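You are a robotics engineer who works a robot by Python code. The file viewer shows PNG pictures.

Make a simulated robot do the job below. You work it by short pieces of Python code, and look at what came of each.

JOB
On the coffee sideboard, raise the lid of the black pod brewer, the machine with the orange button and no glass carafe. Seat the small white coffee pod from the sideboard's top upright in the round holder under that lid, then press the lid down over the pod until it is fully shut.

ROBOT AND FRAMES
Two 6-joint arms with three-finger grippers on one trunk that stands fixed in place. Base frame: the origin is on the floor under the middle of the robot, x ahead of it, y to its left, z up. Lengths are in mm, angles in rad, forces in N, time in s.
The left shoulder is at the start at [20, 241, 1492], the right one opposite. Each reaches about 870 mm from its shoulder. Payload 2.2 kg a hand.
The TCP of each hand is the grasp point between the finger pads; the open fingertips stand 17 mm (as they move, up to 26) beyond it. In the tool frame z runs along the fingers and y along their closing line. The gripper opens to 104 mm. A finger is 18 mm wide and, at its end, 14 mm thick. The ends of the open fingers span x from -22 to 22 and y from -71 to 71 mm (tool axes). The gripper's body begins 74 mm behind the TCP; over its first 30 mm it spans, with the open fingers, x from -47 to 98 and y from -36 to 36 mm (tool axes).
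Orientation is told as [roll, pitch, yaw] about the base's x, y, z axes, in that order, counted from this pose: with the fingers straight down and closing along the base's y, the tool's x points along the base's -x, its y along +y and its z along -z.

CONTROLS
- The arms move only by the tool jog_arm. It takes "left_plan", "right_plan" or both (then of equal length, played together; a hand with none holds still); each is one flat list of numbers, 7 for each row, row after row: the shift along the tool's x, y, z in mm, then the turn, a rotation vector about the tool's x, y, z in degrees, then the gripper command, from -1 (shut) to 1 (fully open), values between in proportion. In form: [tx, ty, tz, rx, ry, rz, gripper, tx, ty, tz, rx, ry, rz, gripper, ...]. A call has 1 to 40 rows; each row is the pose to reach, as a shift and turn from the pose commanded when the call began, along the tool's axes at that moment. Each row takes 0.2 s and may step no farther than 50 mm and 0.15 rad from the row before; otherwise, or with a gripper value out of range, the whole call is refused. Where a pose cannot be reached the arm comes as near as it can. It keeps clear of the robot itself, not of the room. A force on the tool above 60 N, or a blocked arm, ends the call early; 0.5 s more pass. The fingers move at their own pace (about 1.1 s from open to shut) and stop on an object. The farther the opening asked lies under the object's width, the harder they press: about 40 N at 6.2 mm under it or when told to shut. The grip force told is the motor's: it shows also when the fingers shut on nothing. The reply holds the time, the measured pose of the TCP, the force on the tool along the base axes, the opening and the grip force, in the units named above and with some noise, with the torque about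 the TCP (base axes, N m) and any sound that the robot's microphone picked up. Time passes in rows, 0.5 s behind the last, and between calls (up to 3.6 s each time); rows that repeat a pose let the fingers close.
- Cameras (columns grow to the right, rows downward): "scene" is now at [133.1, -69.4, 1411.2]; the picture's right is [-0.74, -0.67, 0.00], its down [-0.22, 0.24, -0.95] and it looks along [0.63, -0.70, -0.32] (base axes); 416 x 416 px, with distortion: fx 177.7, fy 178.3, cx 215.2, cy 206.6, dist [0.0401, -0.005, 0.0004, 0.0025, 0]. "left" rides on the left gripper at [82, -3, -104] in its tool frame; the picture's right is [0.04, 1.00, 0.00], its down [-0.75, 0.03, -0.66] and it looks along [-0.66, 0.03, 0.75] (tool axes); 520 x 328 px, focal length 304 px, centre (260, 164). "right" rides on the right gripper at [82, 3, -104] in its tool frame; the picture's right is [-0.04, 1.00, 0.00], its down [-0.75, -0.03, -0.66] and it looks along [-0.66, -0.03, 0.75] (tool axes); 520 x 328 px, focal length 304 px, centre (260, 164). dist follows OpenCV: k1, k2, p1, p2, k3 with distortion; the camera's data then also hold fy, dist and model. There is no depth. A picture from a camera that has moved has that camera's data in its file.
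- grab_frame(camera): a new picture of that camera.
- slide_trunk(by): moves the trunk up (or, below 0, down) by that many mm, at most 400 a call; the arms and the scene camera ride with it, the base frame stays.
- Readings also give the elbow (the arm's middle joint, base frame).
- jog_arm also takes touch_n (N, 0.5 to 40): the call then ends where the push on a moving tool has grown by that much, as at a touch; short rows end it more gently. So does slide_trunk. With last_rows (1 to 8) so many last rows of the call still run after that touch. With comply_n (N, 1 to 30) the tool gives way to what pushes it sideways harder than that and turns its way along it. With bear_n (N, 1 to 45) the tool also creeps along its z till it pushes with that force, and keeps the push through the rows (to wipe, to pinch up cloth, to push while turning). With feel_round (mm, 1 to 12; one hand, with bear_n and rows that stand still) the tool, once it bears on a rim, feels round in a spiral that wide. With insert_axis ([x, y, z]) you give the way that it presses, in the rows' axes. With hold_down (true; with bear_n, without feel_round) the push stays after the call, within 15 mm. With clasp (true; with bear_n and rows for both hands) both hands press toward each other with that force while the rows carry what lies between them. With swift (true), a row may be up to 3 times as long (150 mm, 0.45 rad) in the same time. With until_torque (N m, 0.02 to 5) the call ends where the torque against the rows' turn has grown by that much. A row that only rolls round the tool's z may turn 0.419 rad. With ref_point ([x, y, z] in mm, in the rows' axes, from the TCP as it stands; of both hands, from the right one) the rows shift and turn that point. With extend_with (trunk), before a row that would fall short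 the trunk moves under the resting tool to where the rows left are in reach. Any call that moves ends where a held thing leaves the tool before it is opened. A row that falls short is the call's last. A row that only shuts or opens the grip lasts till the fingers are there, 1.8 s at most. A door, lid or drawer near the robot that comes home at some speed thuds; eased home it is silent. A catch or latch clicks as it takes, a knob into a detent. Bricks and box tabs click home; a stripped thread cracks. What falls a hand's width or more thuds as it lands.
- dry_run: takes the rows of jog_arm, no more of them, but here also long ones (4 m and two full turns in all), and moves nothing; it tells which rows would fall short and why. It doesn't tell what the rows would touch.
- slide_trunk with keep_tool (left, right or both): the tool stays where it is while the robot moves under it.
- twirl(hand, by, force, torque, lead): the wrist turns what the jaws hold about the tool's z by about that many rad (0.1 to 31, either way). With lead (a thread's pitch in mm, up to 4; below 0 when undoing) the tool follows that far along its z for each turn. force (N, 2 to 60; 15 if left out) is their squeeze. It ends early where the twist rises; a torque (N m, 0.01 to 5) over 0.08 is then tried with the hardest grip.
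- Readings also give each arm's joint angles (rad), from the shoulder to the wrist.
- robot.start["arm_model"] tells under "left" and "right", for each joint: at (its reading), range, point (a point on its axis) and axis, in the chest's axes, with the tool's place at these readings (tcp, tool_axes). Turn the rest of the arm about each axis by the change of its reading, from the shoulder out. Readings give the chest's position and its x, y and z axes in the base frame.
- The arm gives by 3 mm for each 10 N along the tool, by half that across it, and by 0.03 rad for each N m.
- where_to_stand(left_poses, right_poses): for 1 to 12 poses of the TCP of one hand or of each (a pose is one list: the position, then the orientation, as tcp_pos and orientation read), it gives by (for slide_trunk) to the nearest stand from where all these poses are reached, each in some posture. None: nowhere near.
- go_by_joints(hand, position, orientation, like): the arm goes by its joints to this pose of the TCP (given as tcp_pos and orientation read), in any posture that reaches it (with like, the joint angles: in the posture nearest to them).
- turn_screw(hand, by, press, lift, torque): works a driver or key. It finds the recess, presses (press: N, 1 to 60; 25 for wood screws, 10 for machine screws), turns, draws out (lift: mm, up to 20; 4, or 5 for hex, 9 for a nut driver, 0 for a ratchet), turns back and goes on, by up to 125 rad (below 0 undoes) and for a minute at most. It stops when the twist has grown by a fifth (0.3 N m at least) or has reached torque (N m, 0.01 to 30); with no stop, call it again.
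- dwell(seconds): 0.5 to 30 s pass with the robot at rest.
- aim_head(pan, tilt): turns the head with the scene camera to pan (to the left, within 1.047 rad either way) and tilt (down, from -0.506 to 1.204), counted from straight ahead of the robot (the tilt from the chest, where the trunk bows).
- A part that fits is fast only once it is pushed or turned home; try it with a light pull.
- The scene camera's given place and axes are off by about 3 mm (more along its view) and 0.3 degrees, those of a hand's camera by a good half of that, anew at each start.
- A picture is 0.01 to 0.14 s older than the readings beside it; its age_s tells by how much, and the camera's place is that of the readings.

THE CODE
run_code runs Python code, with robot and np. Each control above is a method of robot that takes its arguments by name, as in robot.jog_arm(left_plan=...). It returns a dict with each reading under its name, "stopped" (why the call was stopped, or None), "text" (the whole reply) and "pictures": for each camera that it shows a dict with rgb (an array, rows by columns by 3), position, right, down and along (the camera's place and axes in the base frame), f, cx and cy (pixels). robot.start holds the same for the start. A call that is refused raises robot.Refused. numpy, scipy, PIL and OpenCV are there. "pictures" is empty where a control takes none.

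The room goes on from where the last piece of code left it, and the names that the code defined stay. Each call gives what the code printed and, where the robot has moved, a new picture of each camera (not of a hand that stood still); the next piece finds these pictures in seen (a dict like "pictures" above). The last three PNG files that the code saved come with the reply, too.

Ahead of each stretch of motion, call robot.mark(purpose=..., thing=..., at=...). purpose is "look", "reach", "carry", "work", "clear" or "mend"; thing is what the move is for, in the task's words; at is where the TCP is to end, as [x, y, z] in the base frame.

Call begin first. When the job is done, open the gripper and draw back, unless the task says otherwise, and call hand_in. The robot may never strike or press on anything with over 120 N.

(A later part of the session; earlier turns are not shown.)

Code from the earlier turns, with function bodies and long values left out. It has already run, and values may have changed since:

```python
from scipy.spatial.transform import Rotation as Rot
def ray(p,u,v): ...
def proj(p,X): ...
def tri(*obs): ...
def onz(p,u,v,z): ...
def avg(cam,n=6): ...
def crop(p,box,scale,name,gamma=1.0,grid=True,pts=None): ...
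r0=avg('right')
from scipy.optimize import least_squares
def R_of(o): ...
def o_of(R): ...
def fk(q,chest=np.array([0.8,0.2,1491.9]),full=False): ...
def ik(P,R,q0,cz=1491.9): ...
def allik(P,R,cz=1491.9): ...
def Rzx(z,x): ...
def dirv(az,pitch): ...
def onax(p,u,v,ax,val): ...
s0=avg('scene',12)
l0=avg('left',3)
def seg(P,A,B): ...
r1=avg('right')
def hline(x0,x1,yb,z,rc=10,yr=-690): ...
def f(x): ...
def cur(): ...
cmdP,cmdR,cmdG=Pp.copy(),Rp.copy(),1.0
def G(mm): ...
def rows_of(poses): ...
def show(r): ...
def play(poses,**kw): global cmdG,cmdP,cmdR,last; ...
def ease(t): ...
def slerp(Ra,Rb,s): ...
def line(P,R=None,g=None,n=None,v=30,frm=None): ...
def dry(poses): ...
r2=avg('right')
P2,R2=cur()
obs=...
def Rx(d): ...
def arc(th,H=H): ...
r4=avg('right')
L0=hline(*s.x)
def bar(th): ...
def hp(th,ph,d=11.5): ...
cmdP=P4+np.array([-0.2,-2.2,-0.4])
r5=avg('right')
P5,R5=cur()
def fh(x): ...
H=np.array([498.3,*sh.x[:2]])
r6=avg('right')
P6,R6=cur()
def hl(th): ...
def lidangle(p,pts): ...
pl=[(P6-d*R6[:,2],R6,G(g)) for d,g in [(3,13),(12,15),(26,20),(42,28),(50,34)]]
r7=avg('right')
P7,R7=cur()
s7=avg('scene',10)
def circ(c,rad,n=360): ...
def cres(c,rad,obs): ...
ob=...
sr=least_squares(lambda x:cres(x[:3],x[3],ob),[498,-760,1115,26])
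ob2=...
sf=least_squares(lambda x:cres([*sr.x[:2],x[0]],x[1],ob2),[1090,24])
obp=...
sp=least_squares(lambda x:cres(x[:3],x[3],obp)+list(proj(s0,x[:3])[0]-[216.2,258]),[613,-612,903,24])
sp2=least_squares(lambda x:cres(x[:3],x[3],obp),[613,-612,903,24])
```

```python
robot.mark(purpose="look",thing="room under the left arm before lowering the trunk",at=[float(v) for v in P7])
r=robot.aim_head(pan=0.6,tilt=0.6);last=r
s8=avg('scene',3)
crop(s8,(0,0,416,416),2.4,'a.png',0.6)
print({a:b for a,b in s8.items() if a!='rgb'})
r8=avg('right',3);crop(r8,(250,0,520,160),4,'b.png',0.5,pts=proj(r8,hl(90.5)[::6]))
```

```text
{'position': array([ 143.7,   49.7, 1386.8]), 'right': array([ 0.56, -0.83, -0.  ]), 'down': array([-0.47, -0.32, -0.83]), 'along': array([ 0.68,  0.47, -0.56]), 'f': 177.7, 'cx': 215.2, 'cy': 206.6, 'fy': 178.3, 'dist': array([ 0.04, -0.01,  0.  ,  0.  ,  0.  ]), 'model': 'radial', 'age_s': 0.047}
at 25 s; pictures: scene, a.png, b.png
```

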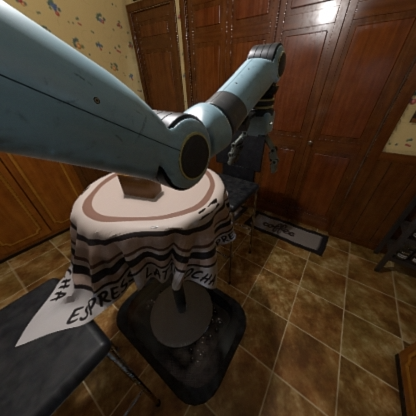

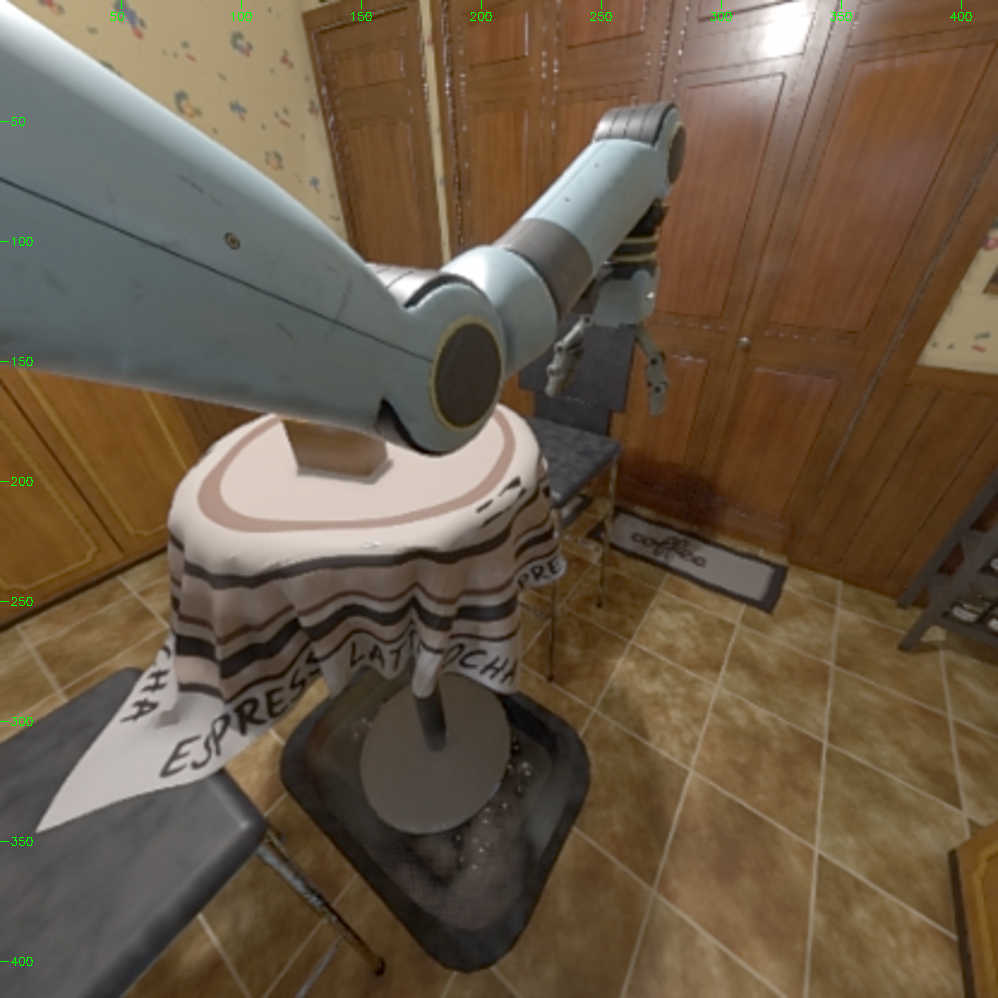

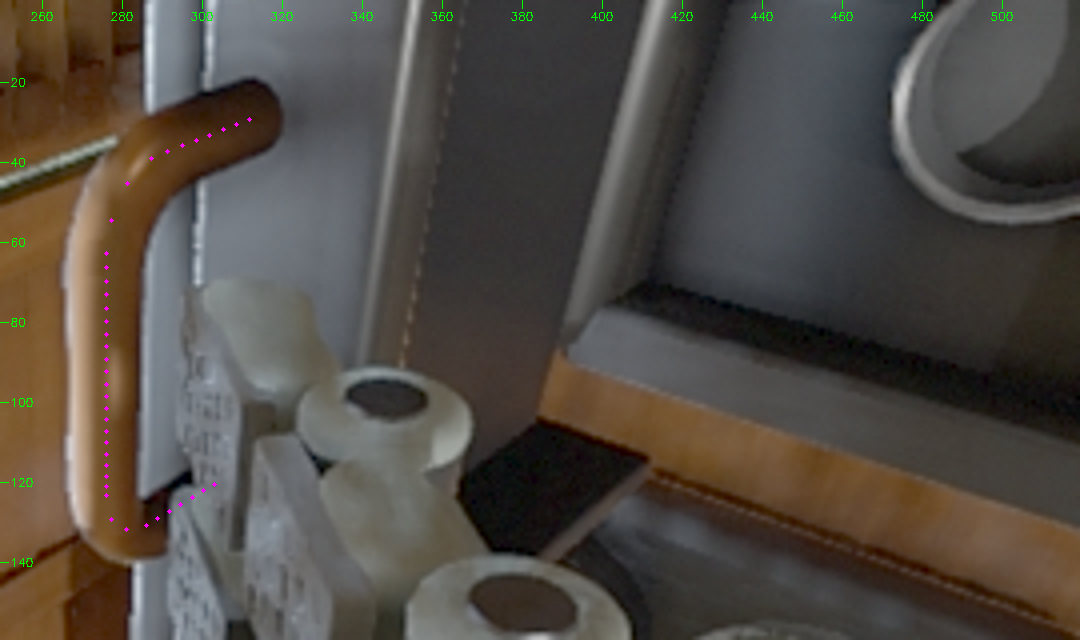

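```python
print('table',tri((s8,216,199),(l0,404,33)),'seat corner',onz(s8,110,345,720),'leg',onz(s8,158,404,0))
pod=np.array([614.2,-613.1,898.]);hold=np.array([495.7,-762.4,1110.])
def Rup(az,pit): return Rzx(dirv(az,pit),[0,0,1])
Rpod=Rup(-50,42)
Ppre=pod+np.array([0,0,170])-75*Rpod[:,2]+np.array([0,0,30])
def bez(ctrl,Rb,g,n,rs=lambda t:ease(t)):
    C=[cmdP]+[np.array(c,float) for c in ctrl];out=[]
    for t in np.arange(1,n+1)/n:
        s_=ease(t);c=list(C)
        while len(c)>1: c=[a+(b-a)*s_ for a,b in zip(c,c[1:])]
        out.append((c[0],slerp(cmdR,Rb,rs(t)),cmdG+(g-cmdG)*ease(t)))
    return out
cmdP,cmdR=cur()
pl=bez([[510,-640,1390],Ppre],Rpod,G(80),20)
q=np.array(last['right_joint angles'])
for P,R,g in pl[1::2]:
    q,e=ik(P,R,q);print(P,R[:,2],q,round(e,1))
print(ik(pod+[0,0,4],Rpod,q,1322),ik(hold+[0,0,33],Rup(-75,42),q,1322),ik(hold+[0,70,80],Rup(-75,42),q,1322))
d=robot.dry_run(right_plan=rows_of(pl));print(d['text'])
```

```text
table (array([ 613.8,  365.8, 1032.6]), [1.8, 1.8]) seat corner [145.8 444.4 720. ] leg [152.1 419.9   0. ]
[ 497.39 -785.16 1365.62] [ 0.   -0.72 -0.69] [ 1.02  0.78  0.    0.93 -0.26 -1.59 -0.74] 0.0
[ 499.98 -762.64 1366.83] [ 0.04 -0.74 -0.67] [ 0.93  0.78  0.    1.09 -0.23 -1.64 -0.86] 0.0
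[ 504.95 -731.23 1362.98] [ 0.1  -0.76 -0.64] [ 0.82  0.78  0.    1.26 -0.19 -1.68 -1.03] 0.0
[ 512.85 -695.92 1349.29] [ 0.17 -0.77 -0.61] [ 0.71  0.76  0.    1.42 -0.16 -1.69 -1.23] 0.0
[ 523.74 -661.03 1323.15] [ 0.26 -0.76 -0.6 ] [ 0.6   0.73  0.    1.53 -0.13 -1.65 -1.46] 0.0
[ 537.05 -629.82 1285.29] [ 0.35 -0.72 -0.6 ] [ 0.51  0.69  0.    1.58 -0.11 -1.57 -1.69] 0.0
[ 551.4  -604.39 1240.17] [ 0.41 -0.67 -0.62] [ 0.45  0.63  0.    1.57 -0.11 -1.47 -1.92] 0.0
[ 564.75 -585.79 1195.59] [ 0.45 -0.62 -0.64] [ 0.42  0.58  0.    1.51 -0.1  -1.36 -2.13] 0.0
[ 574.59 -574.37 1161.52] [ 0.47 -0.58 -0.66] [ 0.41  0.53  0.    1.45 -0.1  -1.28 -2.28] 0.0
[ 578.37 -570.4  1148.18] [ 0.48 -0.57 -0.67] [ 0.41  0.52  0.    1.41 -0.1  -1.24 -2.33] 0.0
(array([ 0.57,  0.47,  0.  ,  0.91, -0.18, -0.88, -2.33]), np.float64(4.509939630498242e-13)) (array([ 0.66,  0.9 ,  0.  ,  1.25,  0.06, -1.51, -2.25]), np.float64(2.564169154633514e-13)) (array([ 0.68,  0.84,  0.  ,  1.48,  0.  , -1.76, -2.25]), np.float64(4.106665492973698e-13))
every row is in reach
at 25 s; pictures: scene
```

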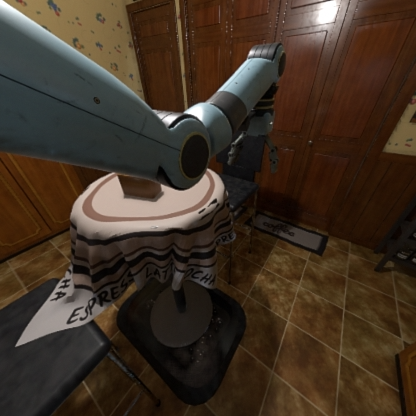

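```python
robot.mark(purpose="reach",thing="small white coffee pod",at=[611,-609,902])
last=robot.aim_head(pan=-0.95,tilt=0.33)
Ppre=pod+np.array([0,0,150])-75*Rpod[:,2]+np.array([0,0,25])
pl=bez([[510,-640,1390],Ppre],Rpod,G(80),20)
r=play(pl)
if not r['stopped']:
    r=robot.slide_trunk(by=-150);last=r;print(r['text']);cmdP,cmdR=cur()
```

```text
Traceback (most recent call last):
  File "code25", line 6, in <module>
    r=play(pl)
  File "code10", line 17, in play
    r=robot.jog_arm(right_plan=rows_of(poses),**kw);last=r;show(r)
Refused: row 9 steps farther than a row can; nothing moved
at 27 s; pictures: scene
```

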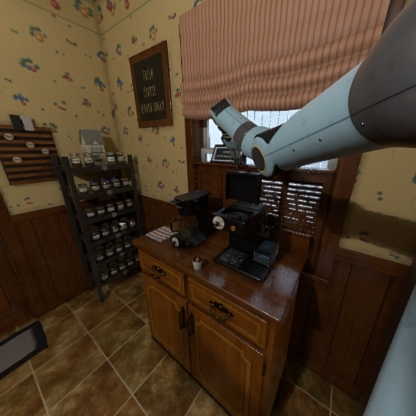

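```python
pl=bez([[510,-640,1390],Ppre],Rpod,G(80),22)
r=play(pl)
if not r['stopped']:
    r=robot.slide_trunk(by=-150);last=r;print(r['text']);cmdP,cmdR=cur()
```

```text
t 31.8 stopped None pos [580.0, -569.8, 1121.9] ori [-0.004, 0.841, 2.262] F [0.0, -0.1, -0.9] M [-0.01, 0.03, 0.02] open 80.1 gf 0.1 q [0.4, 0.489, 0.0, 1.358, -0.14, -1.175, -2.306]
right joints allow a turn about the tool's z of [5.236, -0.698]
clock: 34.2
left_tcp_pos: [613.0, 241.5, 1050.8]
left_orientation: [0.0, 0.0, 0.001]
left_force: [0.0, -0.3, 0.0]
left_moment: [0.0, 0.02, -0.05]
left_opening: 103.8
left_grasp_force: 0.1
left_joint angles: [0.925, 0.0, 0.0, 1.1, 0.0, -2.012, 0.0]
left_elbow: [315.3, 238.2, 1155.6]
right_tcp_pos: [580.5, -570.3, 973.7]
right_orientation: [-0.004, 0.843, 2.262]
right_force: [-0.4, -0.3, 0.1]
right_moment: [0.05, 0.01, 0.02]
right_opening: 80.1
right_grasp_force: 0.0
right_joint angles: [0.401, 0.497, 0.0, 1.372, -0.133, -1.182, -2.304]
right_elbow: [166.1, -404.6, 1076.6]
trunk travel left (down, up): [-534.0, 208.0]
chest position: [3.5, 0.0, 1341.6]
chest axes: [[0.9999, 0.0, -0.0129], [0.0, 1.0, 0.0001], [0.0129, -0.0001, 0.9999]]
head pan, tilt: [-0.951, 0.328]
at 34 s; pictures: scene, right, left
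```

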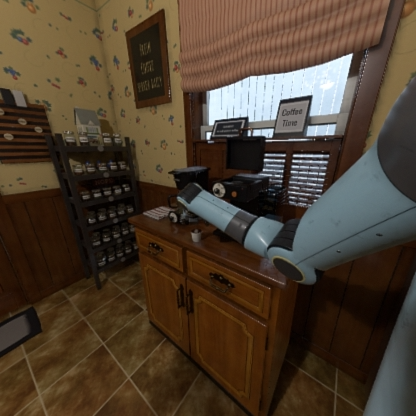

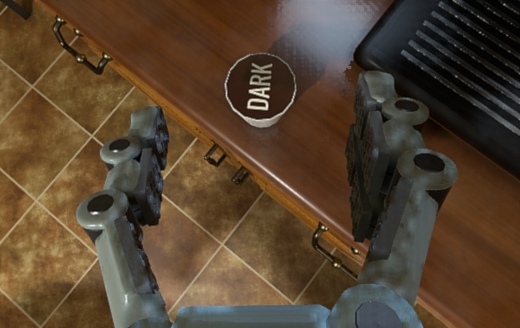

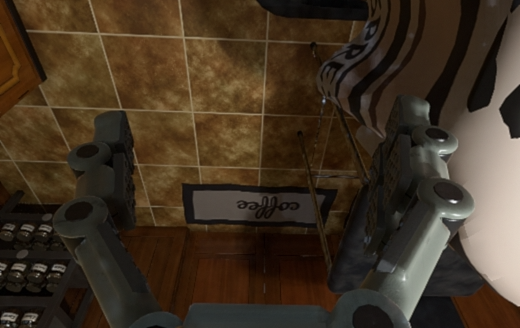

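```python
r9=avg('right');s9=avg('scene',8)
crop(r9,(210,40,310,140),10,'a.png',0.7,pts=np.r_[proj(r9,circ(pod,25.5,24))])
crop(s9,(170,130,290,250),8,'b.png',0.5,pts=proj(s9,[pod,pod-[0,0,44]]))
```

```text
at 34 s; pictures: a.png, b.png
```

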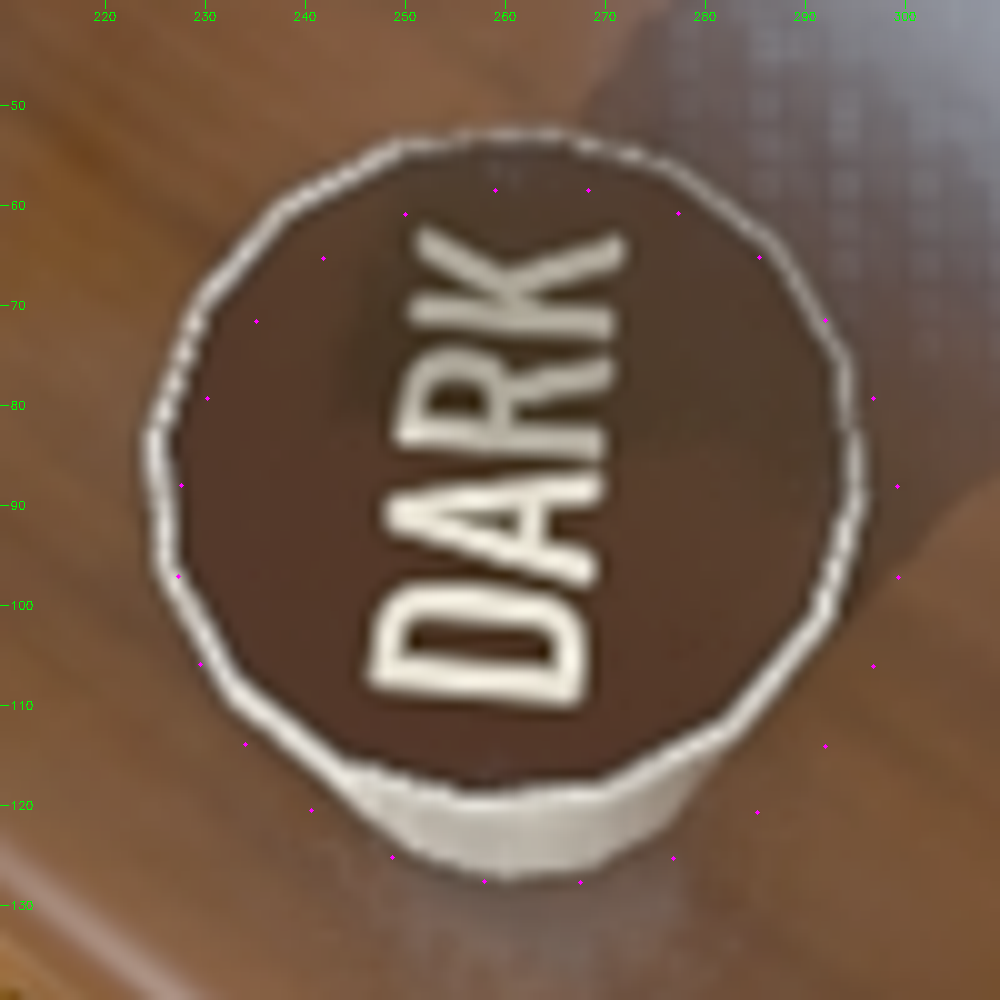

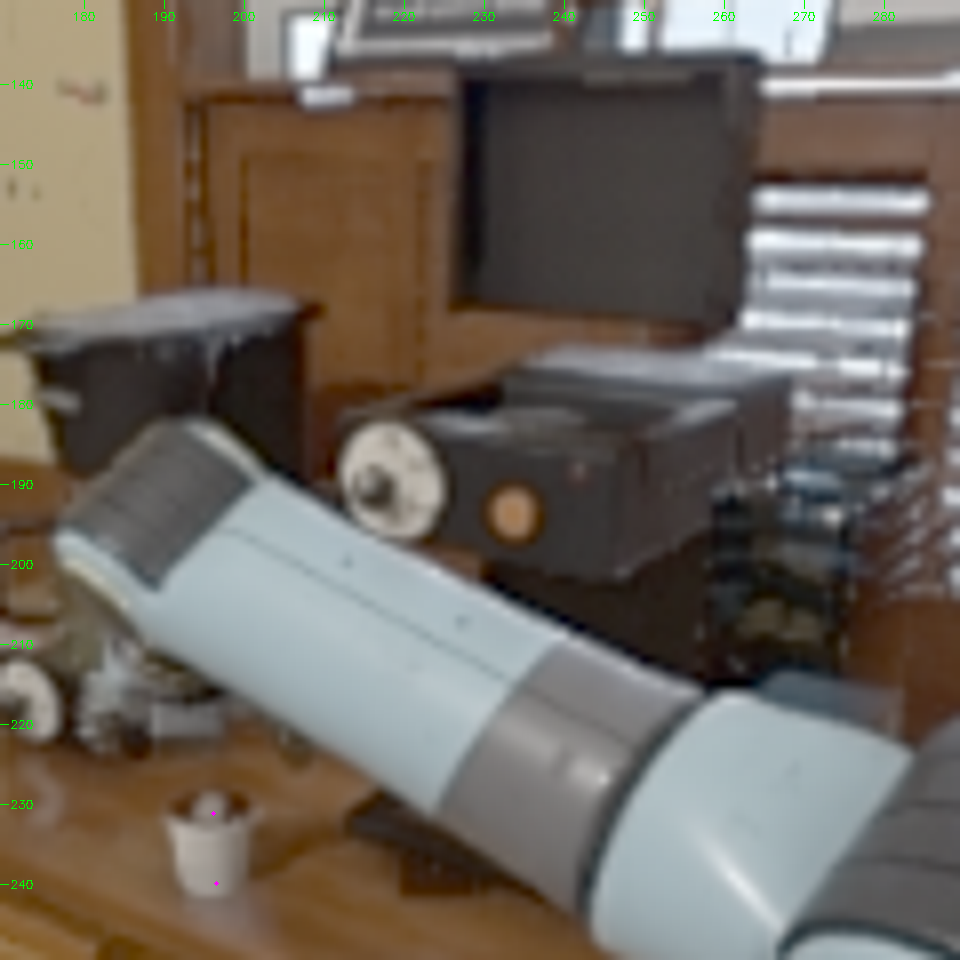

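```python
def adj(p,c):
    A=np.stack([p['right'],p['down'],p['along']],1);B=A@Rot.from_rotvec(np.radians(c[3:6])).as_matrix()
    q=dict(p);q['position']=p['position']+A@c[:3];q['right'],q['down'],q['along']=B.T;return q
ob9=[(r9,[(223.7,84),(228.5,70),(237,59.5),(250,53),(263,52),(277,55.3),(287.5,63.5),(294.5,75),(296.3,88),(293,101.5),(283,113.5),(270.5,119.5),(256,121),(243,118),(232,109.5),(225.3,97.5)])]
obh=obs
pts3=[[(r4,365.5,138),(r5,408,109)],[(r0,45,97),(r1,235.5,95)]]
def fb(x):
    c=x[:6];out=list(c/np.array([1.7,1.7,2.5,.18,.18,.18]))
    A=lambda ob:[(adj(p,c),q) for p,q in ob]
    out+=list(np.array(cres(x[6:9],x[9],A(obp+ob9)))/1.5)+list(np.array(cres(x[10:13],x[13],A(ob)))/1.5)
    cs=x[14:20];out+=list(cs/np.array([3,3,4,.3,.3,.3]))
    for p,X,q in [(s7,x[6:9],(216.2,258.2)),(s9,x[6:9],(195.8,230.5)),(s7,x[10:13],(257.7,214.9))]:
        out+=list((proj(adj(p,cs),X)[0]-q)/.5)
    return out
sb=least_squares(fb,np.r_[np.zeros(6),pod,25.5,hold,24.5,np.zeros(6)])
print(sb.x);print(np.sqrt(np.diag(np.linalg.inv(sb.jac.T@sb.jac))));print(np.round(sb.fun,1))
for rad in (24.5,25,25.5):
    print(rad,least_squares(lambda x:cres(x,rad,ob9),pod).x)
P9,R9=cur()
# finger tips in the tool frame
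for nm,q,y in [('single top tip',(160,107),-40),('double top tip',(361,72),40)]:
    for p in (r9,adj(r9,sb.x[:6])):
        o,d=ray(p,*q);o=R9.T@(o-P9);d=R9.T@d;print(nm,o+d*(y-o[1])/d[1])
```

```text
[   0.05    1.3     2.6    -0.04   -0.05    0.11  617.85 -613.82  897.42   25.43  498.64 -762.87 1109.15   24.56   -0.19    0.71    0.28   -0.11
   -0.03   -0.05]
[1.05 1.06 1.31 0.14 0.13 0.13 1.08 1.01 2.22 0.31 0.64 0.82 0.9  0.25 2.52 2.52 3.61 0.18 0.18 0.26]
[ 0.   0.8  1.  -0.2 -0.3  0.6 -0.5 -0.2 -0.1  0.2 -0.1 -0.4 -0.1  0.3  0.4  0.3  0.1  0.7  0.4  0.1 -0.1  0.6 -0.1 -0.2  0.7  0.8 -0.9 -0.6  0.
 -0.1  0.2  0.1 -0.2  0.1 -0.1 -0.  -0.   0.2  0.  -0.3 -0.3  0.1  0.1 -0.   0.4  0.2 -0.2 -0.7  0.1  0.8 -0.  -0.   0.1  0.1 -0.1  0.   0.  -0.3
 -0.2 -0.1 -0.3 -0.6 -0.3  0.1  0.  -0.1 -0.3  0.2  0.3 -0.1 -0.4  0.4  0.6  0.2 -0.1  0.2  0.1 -0.4 -0.1 -0.2  0.2  0.2  0.1  0.  -0.4 -0.1]
24.5 [ 616.45 -612.63  907.67]
25 [ 617.55 -613.79  903.67]
25.5 [ 618.64 -614.96  899.67]
single top tip [ 19.39 -40.     6.4 ]
single top tip [ 16.87 -40.     7.21]
double top tip [31.28 40.    6.53]
double top tip [28.31 40.    7.86]
at 34 s; pictures: none, as the robot has not moved
```

```python
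cal=sb.x[:6];pod=sb.x[6:9].copy();hold=sb.x[10:13].copy()
hd=dirv(-50,0)
Pk=pod-5*hd+[0,0,2.5]
robot.mark(purpose="reach",thing="small white coffee pod",at=[float(v) for v in Pk])
r=play(line(Pk,Rpod,G(70),n=6))
if not r['stopped'] and np.linalg.norm(r['right_force'])<3:
    r10=avg('right',3);P10,R10=cur()
    crop(r10,(160,50,380,250),4.5,'a.png',0.7,pts=proj(adj(r10,cal),circ(pod,25.4,24)))
print(Pk)
```

```text
t 35.7 stopped None pos [613.7, -609.1, 896.7] ori [-0.001, 0.835, 2.272] F [-0.1, -0.1, 0.5] M [0.01, -0.04, -0.05] open 70.1 gf 0.1 q [0.579, 0.447, 0.0, 0.859, -0.213, -0.826, -2.302]
right joints allow a turn about the tool's z of [5.236, -0.698]
[ 614.63 -609.99  899.92]
at 36 s; pictures: scene, right, a.png
```

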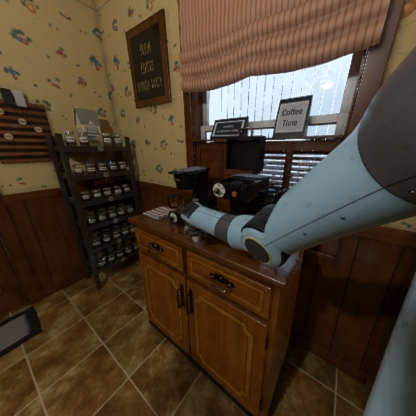

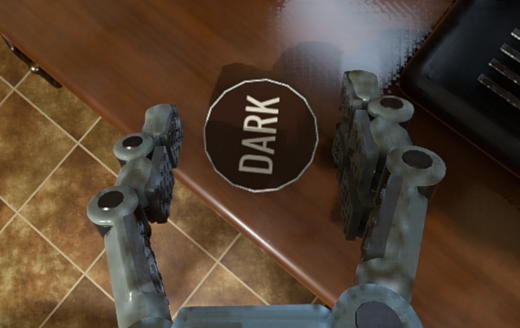

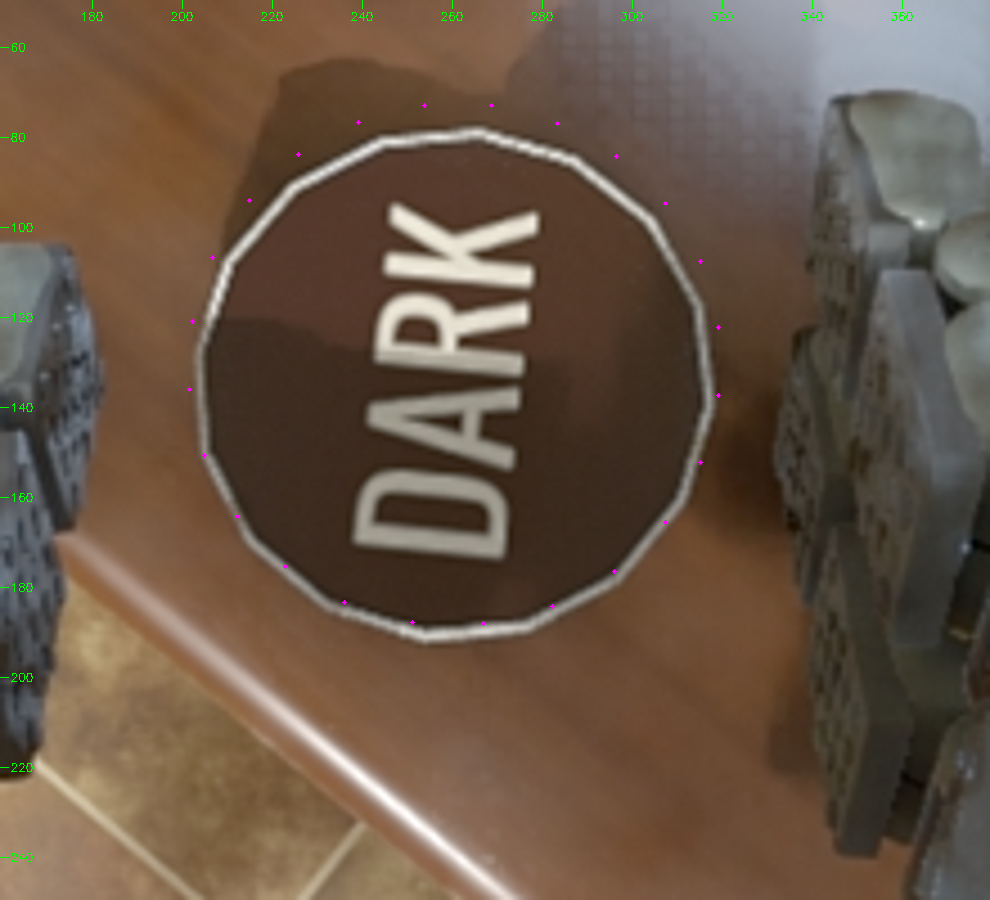

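```python
ob10=[(r10,[(203,129),(209.5,107),(224,90),(244,80),(266,77.7),(287.5,84),(305.5,98),(316,117.5),(318.5,139),(312,161),(297.5,179),(277.5,190),(254,192.5),(232,185.5),(214.5,171),(204,151)])]
s_=least_squares(lambda x:cres(x[:3],x[3],[(adj(p,cal),q) for p,q in ob9+ob10]),np.r_[pod,25]);print(s_.x,np.round(s_.fun,1))
for rad in (24.5,25,25.5):
    print(rad,[least_squares(lambda x:cres(x,rad,[(adj(o[0][0],cal),o[0][1])]),pod).x for o in (ob9,ob10)])
for p,P,R in [(r9,P9,R9),(r10,P10,R10),(r2,P2,R2),(r5,P5,R5)]: print(R.T@(p['position']-P),R.T@p['along'])
for z in (850,853,856): 
    print(z,least_squares(lambda x:cres([*pod[:2],z],x[0],[(adj(r9,cal),[(250,124.5),(261,127.5),(270,126),(277,121.5)])]),[18]).x)
```

```text
[ 615.64 -611.3   904.51   23.91] [ 1.   1.   1.7  1.7  1.4  1.8  1.4  1.3  1.   1.   0.5 -0.2 -0.3  0.4  0.5  0.6 -1.3 -0.7 -0.6 -1.  -0.9 -1.  -0.8 -0.9 -0.7 -0.6 -0.3  0.1  0.3
  0.  -0.1 -0.3]
24.5 [array([ 615.86, -611.7 ,  904.84]), array([ 616.2 , -611.75,  900.34])]
25 [array([ 616.95, -612.86,  900.84]), array([ 616.61, -612.15,  897.79])]
25.5 [array([ 618.05, -614.02,  896.84]), array([ 617.02, -612.54,  895.24])]
[  81.96    3.99 -103.3 ] [-0.66 -0.03  0.75]
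[  81.8     2.83 -105.13] [-0.66 -0.03  0.75]
[  82.11    4.69 -104.94] [-0.66 -0.03  0.75]
[  82.39    3.74 -103.39] [-0.66 -0.03  0.75]
850 [17.9]
853 [18.53]
856 [19.18]
at 36 s; pictures: none, as the robot has not moved
```

```python
Pk2=cmdP+np.array([-0.3,0.3,2.2])
r=play([(Pk2,Rpod,G(60)),(Pk2,Rpod,G(52)),(Pk2,Rpod,G(46))])
```

```text
t 36.6 stopped None pos [613.6, -609.8, 902.0] ori [-0.003, 0.835, 2.272] F [-0.1, 0.0, 0.6] M [-0.01, 0.01, -0.07] open 45.9 gf 0.1 q [0.574, 0.45, 0.0, 0.878, -0.206, -0.838, -2.307]
left_mean force [-0.08, -0.34, 0.39]
right_mean force [-0.56, 0.28, 0.17]
right joints allow a turn about the tool's z of [5.236, -0.698]
at 37 s; pictures: scene, right
```

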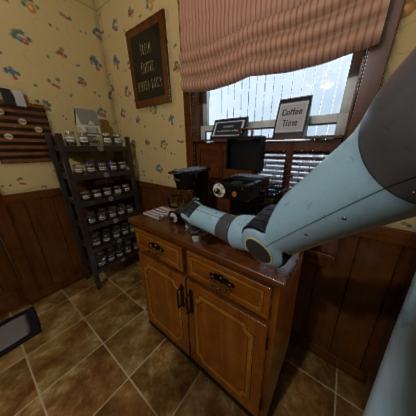

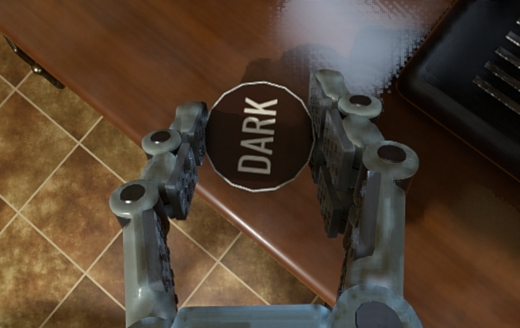

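```python
r=play([(Pk2-[0,0,1],Rpod,G(41))])
r11=avg('right',4);P11,R11=cur()
crop(r11,(160,50,380,250),4.5,'a.png',0.7,pts=proj(adj(r11,cal),circ([616.5,-612,899],24.7,24)))
```

```text
t 37.2 stopped None pos [614.0, -610.1, 901.8] ori [0.003, 0.837, 2.276] F [0.1, -1.4, 2.2] M [-0.07, 0.05, -0.02] open 45.9 gf 25.4 q [0.579, 0.449, 0.0, 0.869, -0.211, -0.834, -2.306]
right joints allow a turn about the tool's z of [5.236, -0.698]
at 37 s; pictures: scene, a.png
```

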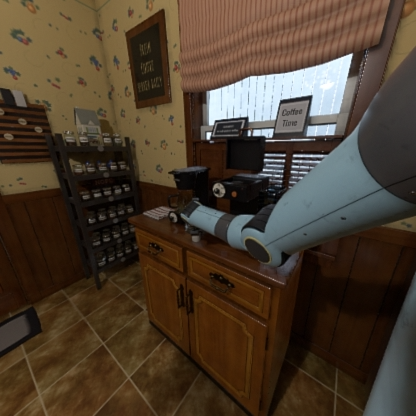

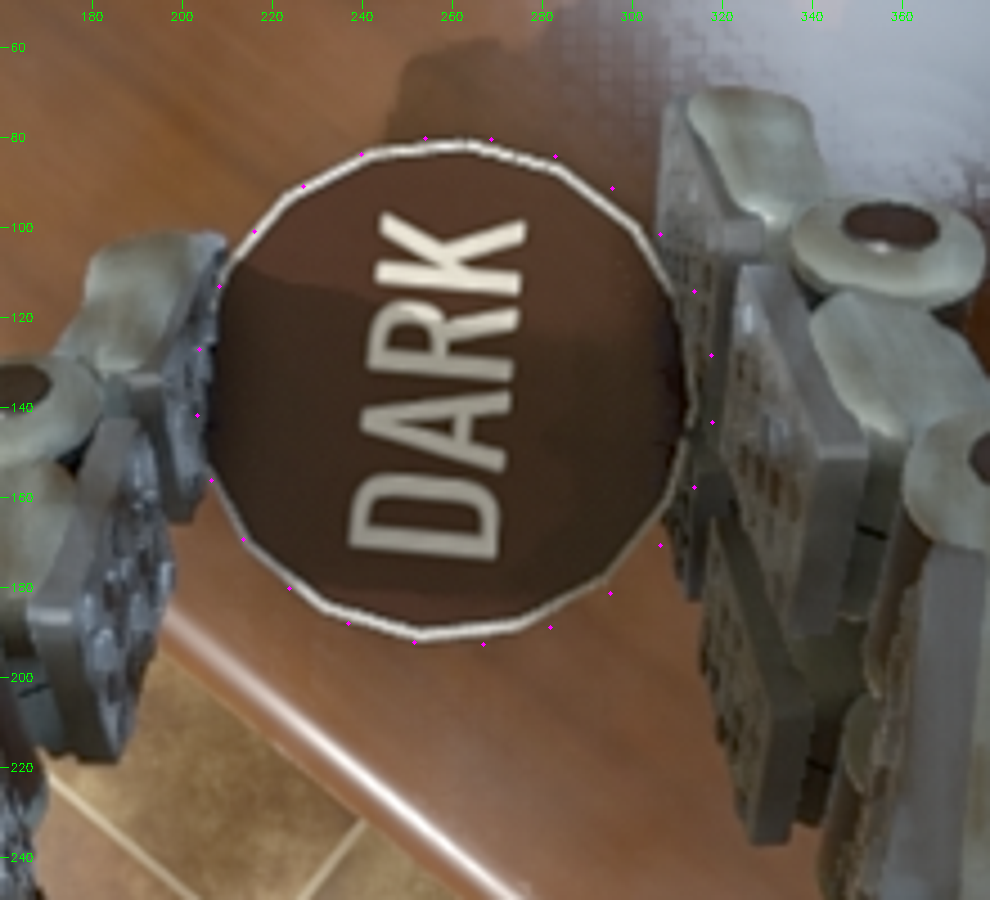

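```python
Rho=Rup(-75,42);hd2=dirv(-75,0)
Pv=np.array([hold[0],hold[1],1188])-64*hd2
robot.mark(purpose="carry",thing="small white coffee pod into the round holder",at=[497.5,-759,1141])
pl=bez([[614,-606,1040],[600,-580,1230],Pv],Rho,cmdG,18)
q=np.array(last['right_joint angles'])
for P,R,g in pl[1::2]:
    q,e=ik(P,R,q,1342);print(P,q,round(e,1))
d=robot.dry_run(right_plan=rows_of(pl));print(d['text'])
if 'every row' in d['text']: r=play(pl)
```

```text
[ 614.25 -609.24  915.58] [ 0.58  0.45  0.    0.89 -0.21 -0.88 -2.3 ] 0.0
[ 613.37 -607.57  955.57] [ 0.57  0.47  0.    1.02 -0.2  -1.02 -2.3 ] 0.0
[ 609.75 -605.27 1014.51] [ 0.6   0.49  0.    1.17 -0.19 -1.21 -2.31] 0.0
[ 600.24 -605.72 1081.  ] [ 0.65  0.52  0.    1.29 -0.19 -1.41 -2.32] 0.0
[ 581.93 -614.05 1140.04] [ 0.71  0.56  0.    1.38 -0.19 -1.58 -2.33] 0.0
[ 554.41 -633.6  1178.82] [ 0.73  0.63  0.    1.44 -0.15 -1.69 -2.32] 0.0
[ 521.94 -661.91 1193.39] [ 0.69  0.74  0.    1.48 -0.07 -1.74 -2.28] 0.0
[ 493.84 -689.11 1191.51] [ 0.62  0.85  0.    1.51  0.03 -1.74 -2.21] 0.0
[ 482.07 -701.05 1188.  ] [ 0.58  0.91  0.    1.51  0.08 -1.72 -2.18] 0.0
every row is in reach
t 41.2 stopped None pos [482.1, -701.9, 1186.8] ori [-0.002, 0.839, 1.84] F [-0.5, 1.7, -0.3] M [0.02, 0.01, 0.05] open 45.9 gf 25.4 q [0.572, 0.923, 0.0, 1.532, 0.106, -1.719, -2.162]
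right joints allow a turn about the tool's z of [5.061, -0.698]
at 41 s; pictures: scene, right
```

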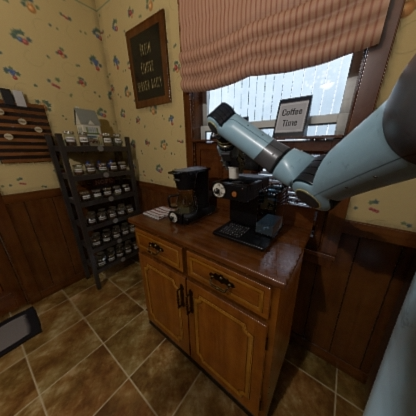

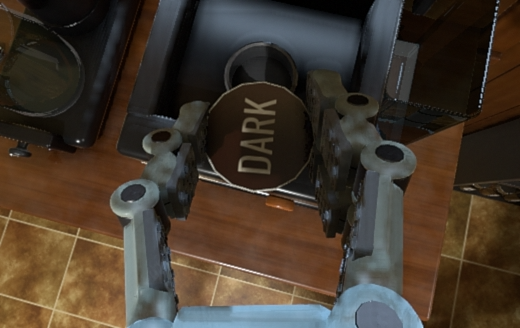

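```python
def avgp(cam='right',n=8):
    global last
    rs=[robot.grab_frame(camera=cam) for i in range(n)]
    ps=[x['pictures'][cam] for x in rs]
    p=dict(ps[-1]);p['rgb']=np.mean([np.array(q['rgb'],float) for q in ps],0)
    for k in ['position','right','down','along']: p[k]=np.mean([q[k] for q in ps],0)
    print('cam pos sd',np.std([q['position'] for q in ps],0), list(rs[0].keys()))
    return p
r12=avgp();P12,R12=cur();s12=avg('scene',10)
crop(r12,(190,25,340,205),5.5,'a.png',0.5,pts=proj(adj(r12,cal),circ(hold,24.5,24)))
crop(s12,(205,135,275,205),14,'b.png',0.5,pts=proj(s12,[P12,P12-[0,0,48]]))
print(R12.T@(r12['position']-P12))
```

```text
cam pos sd [0. 0. 0.] ['stopped', 'text', 'taken', 'pictures']
[  80.7     3.08 -103.96]
at 41 s; pictures: a.png, b.png
```

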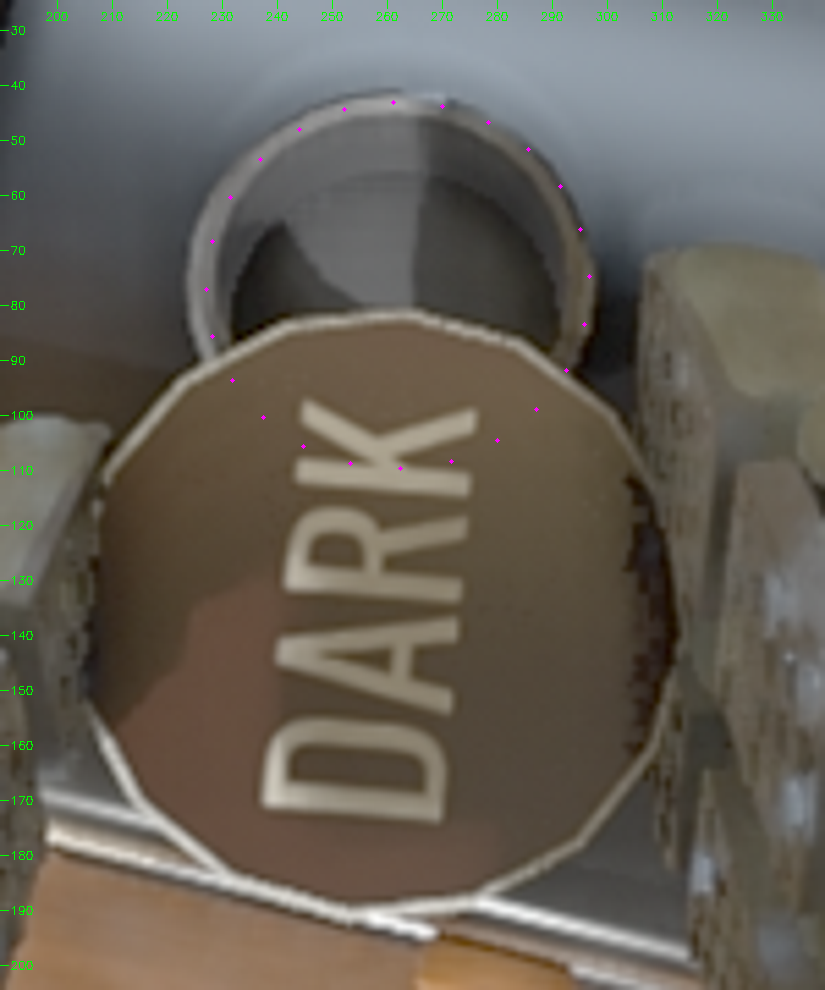

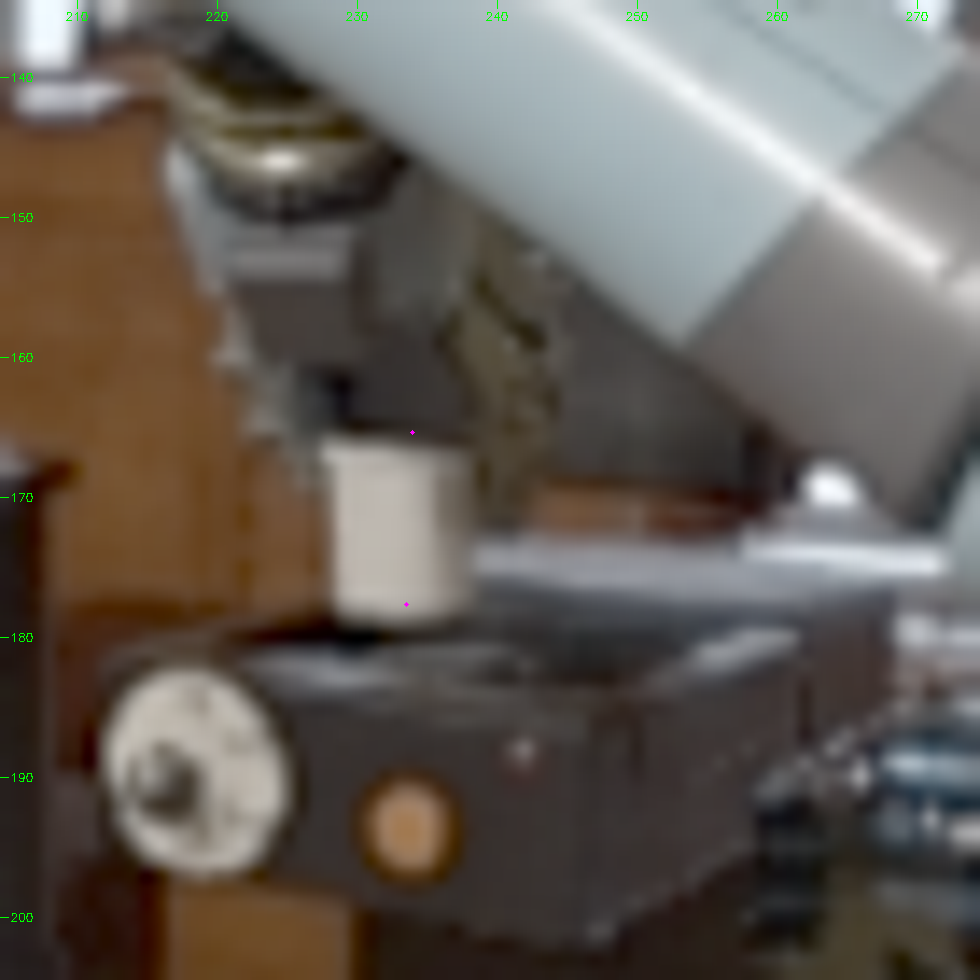

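```python
a12=adj(r12,cal)
ring12=[(225.5,75),(228,63),(235,53),(246,46),(260,43.3),(275,45.5),(287,53),(294,65),(296,78),(294.5,87),(227.5,87)]
pod12=[(208.5,110),(222,93.5),(241.5,82.5),(263.5,80.7),(284.5,86.3),(301.5,99.7),(295.5,178.5),(275.5,189),(253,192.3),(231.5,185.5),(214.5,171.5),(206,154)]
c1=least_squares(lambda x:cres([x[0],x[1],1110],x[2],[(a12,ring12)]),[498,-762,24.5]).x;print('ring',c1)
c2=least_squares(lambda x:cres([x[0],x[1],P12[2]-3.5],x[2],[(a12,pod12)]),[483,-705,24.5]);print('pod',c2.x,np.round(c2.fun,1));c2=c2.x
dxy=c1[:2]-c2[:2];print(dxy,'pod-tcp',c2[:2]-P12[:2])
Pab=np.array([cmdP[0]+dxy[0],cmdP[1]+dxy[1],1170.]);print(Pab)
r=play(bez([[Pab[0],Pab[1],1186],Pab],Rho,cmdG,6))
```

```text
ring [ 499.22 -762.28   24.77]
pod [ 484.12 -706.07   24.86] [ 0.2  0.3  0.6 -0.2 -0.1 -0.4  0.1 -0.3  0.7  0.2  0.  -1.1]
[ 15.1  -56.21] pod-tcp [ 2.02 -4.17]
[ 497.17 -757.26 1170.  ]
t 42.9 stopped None pos [498.3, -757.6, 1168.4] ori [-0.001, 0.839, 1.842] F [0.5, -0.8, 0.4] M [0.01, 0.0, -0.01] open 45.9 gf 25.1 q [0.658, 0.908, 0.0, 1.283, 0.073, -1.529, -2.246]
right joints allow a turn about the tool's z of [5.236, -0.698]
at 43 s; pictures: scene, right
```

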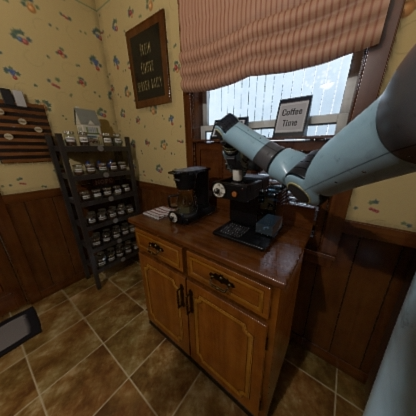

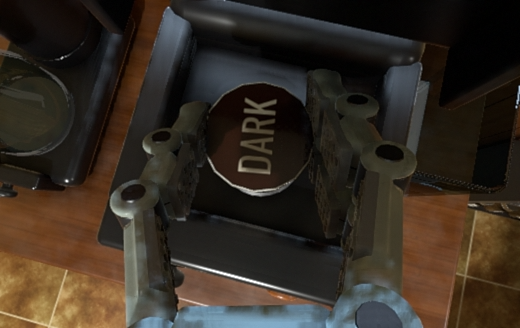

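```python
r13=avg('right',8);P13,R13=cur();s13=avg('scene',10)
crop(r13,(190,55,340,225),5.5,'a.png',0.5,pts=proj(adj(r13,cal),circ([*c1[:2],1110],26.3,24)))
crop(s13,(205,135,275,205),14,'b.png',0.5,pts=proj(s13,[P13,P13-[0,0,48]]))
```

```text
at 43 s; pictures: a.png, b.png
```

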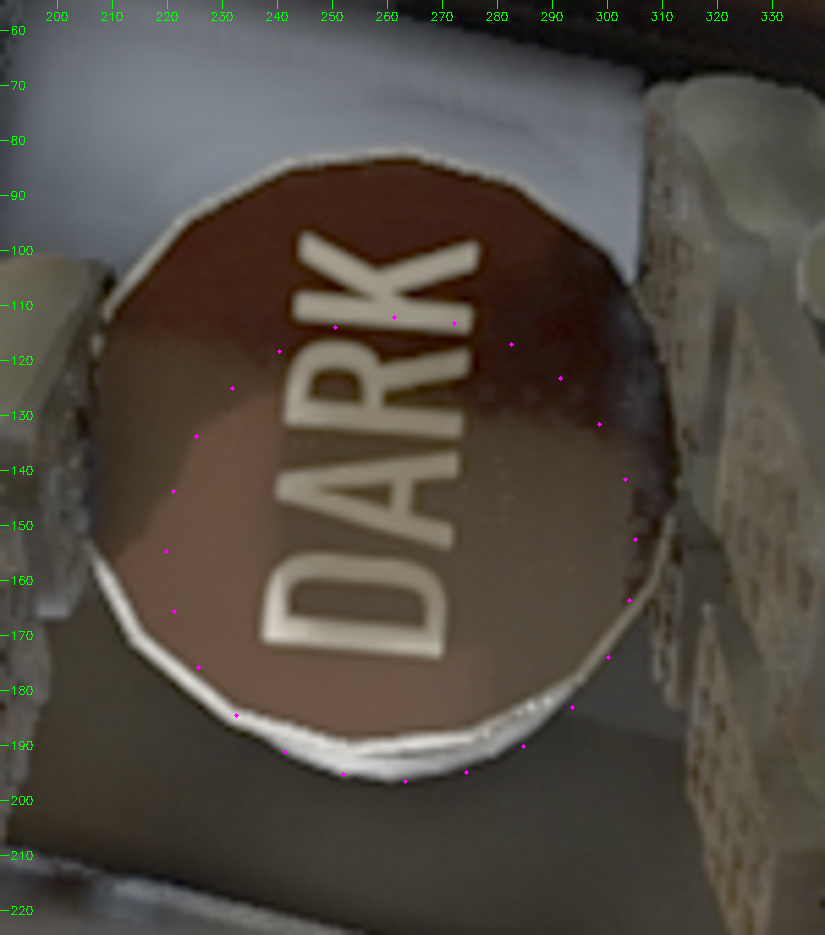

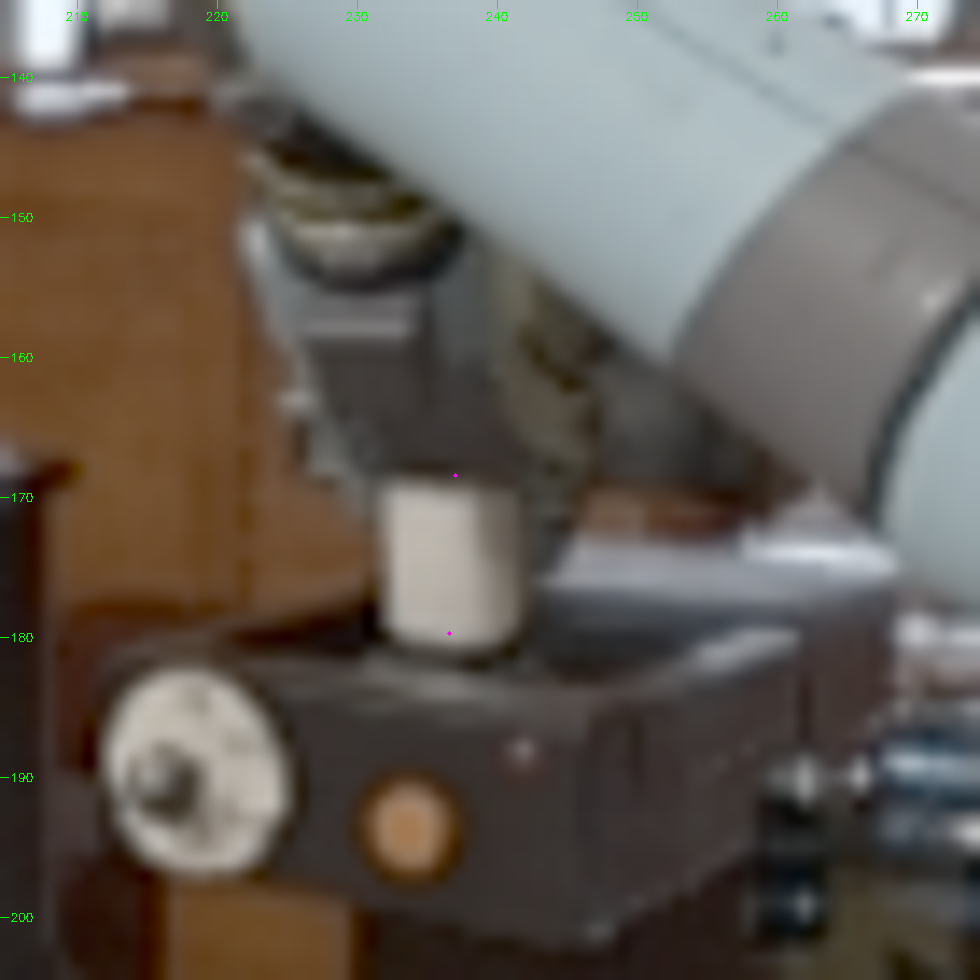

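```python
Pe=np.array([Pab[0]-0.5,Pab[1],1135.])
pl=[(Pab+(Pe-Pab)*t,Rho,cmdG) for t in np.arange(1,13)/12]
r=play(pl,touch_n=3)
```

```text
t 45.7 stopped stopped in row 12 (right hand): the force on the tool changed by as much as was asked; the commanded pose now lies on the row's line, as far along as the tool got pos [497.6, -757.1, 1143.0] ori [0.0, 0.838, 1.841] F [0.3, -0.4, -0.3] M [0.01, 0.01, -0.03] open 45.9 gf 24.7 q [0.613, 0.894, 0.0, 1.269, 0.07, -1.485, -2.211]
right joints allow a turn about the tool's z of [5.061, -0.698]
stopped in row 12 (right hand) the force on the tool changed by as much as was asked; the commanded pose now lies on the row's line, as far along as the tool got
at 46 s; pictures: scene, right
```

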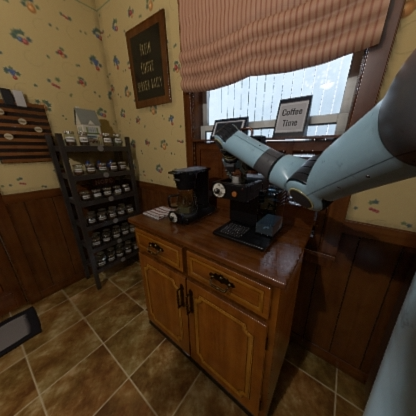

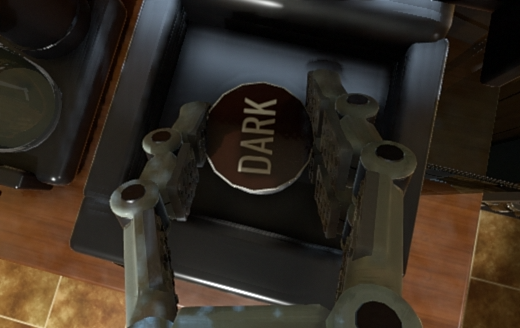

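```python
P14,R14=cur();Pout=P14-60*hd2+[0,0,72]
robot.mark(purpose="clear",thing="small white coffee pod, seated in the holder",at=[float(v) for v in Pout])
pl=[(P14,R14,G(66))]+line(Pout,R14,G(66),n=6,frm=(P14,R14,G(66)))
r=play(pl)
r14=avg('right',8);s14=avg('scene',10)
crop(r14,(200,15,330,135),7,'a.png',0.5,pts=np.r_[proj(adj(r14,cal),circ([*c1[:2],1110],26.3,24)),proj(adj(r14,cal),circ([*c1[:2],1138],24.8,12))])
crop(s14,(205,135,275,205),14,'b.png',0.5)
```

```text
t 47.9 stopped None pos [482.6, -698.7, 1212.7] ori [0.0, 0.839, 1.84] F [0.0, -0.3, 0.5] M [0.01, 0.03, -0.03] open 65.4 gf 0.0 q [0.635, 0.923, 0.0, 1.539, 0.094, -1.768, -2.21]
right joints allow a turn about the tool's z of [5.061, -0.698]
at 48 s; pictures: scene, right, a.png, b.png
```

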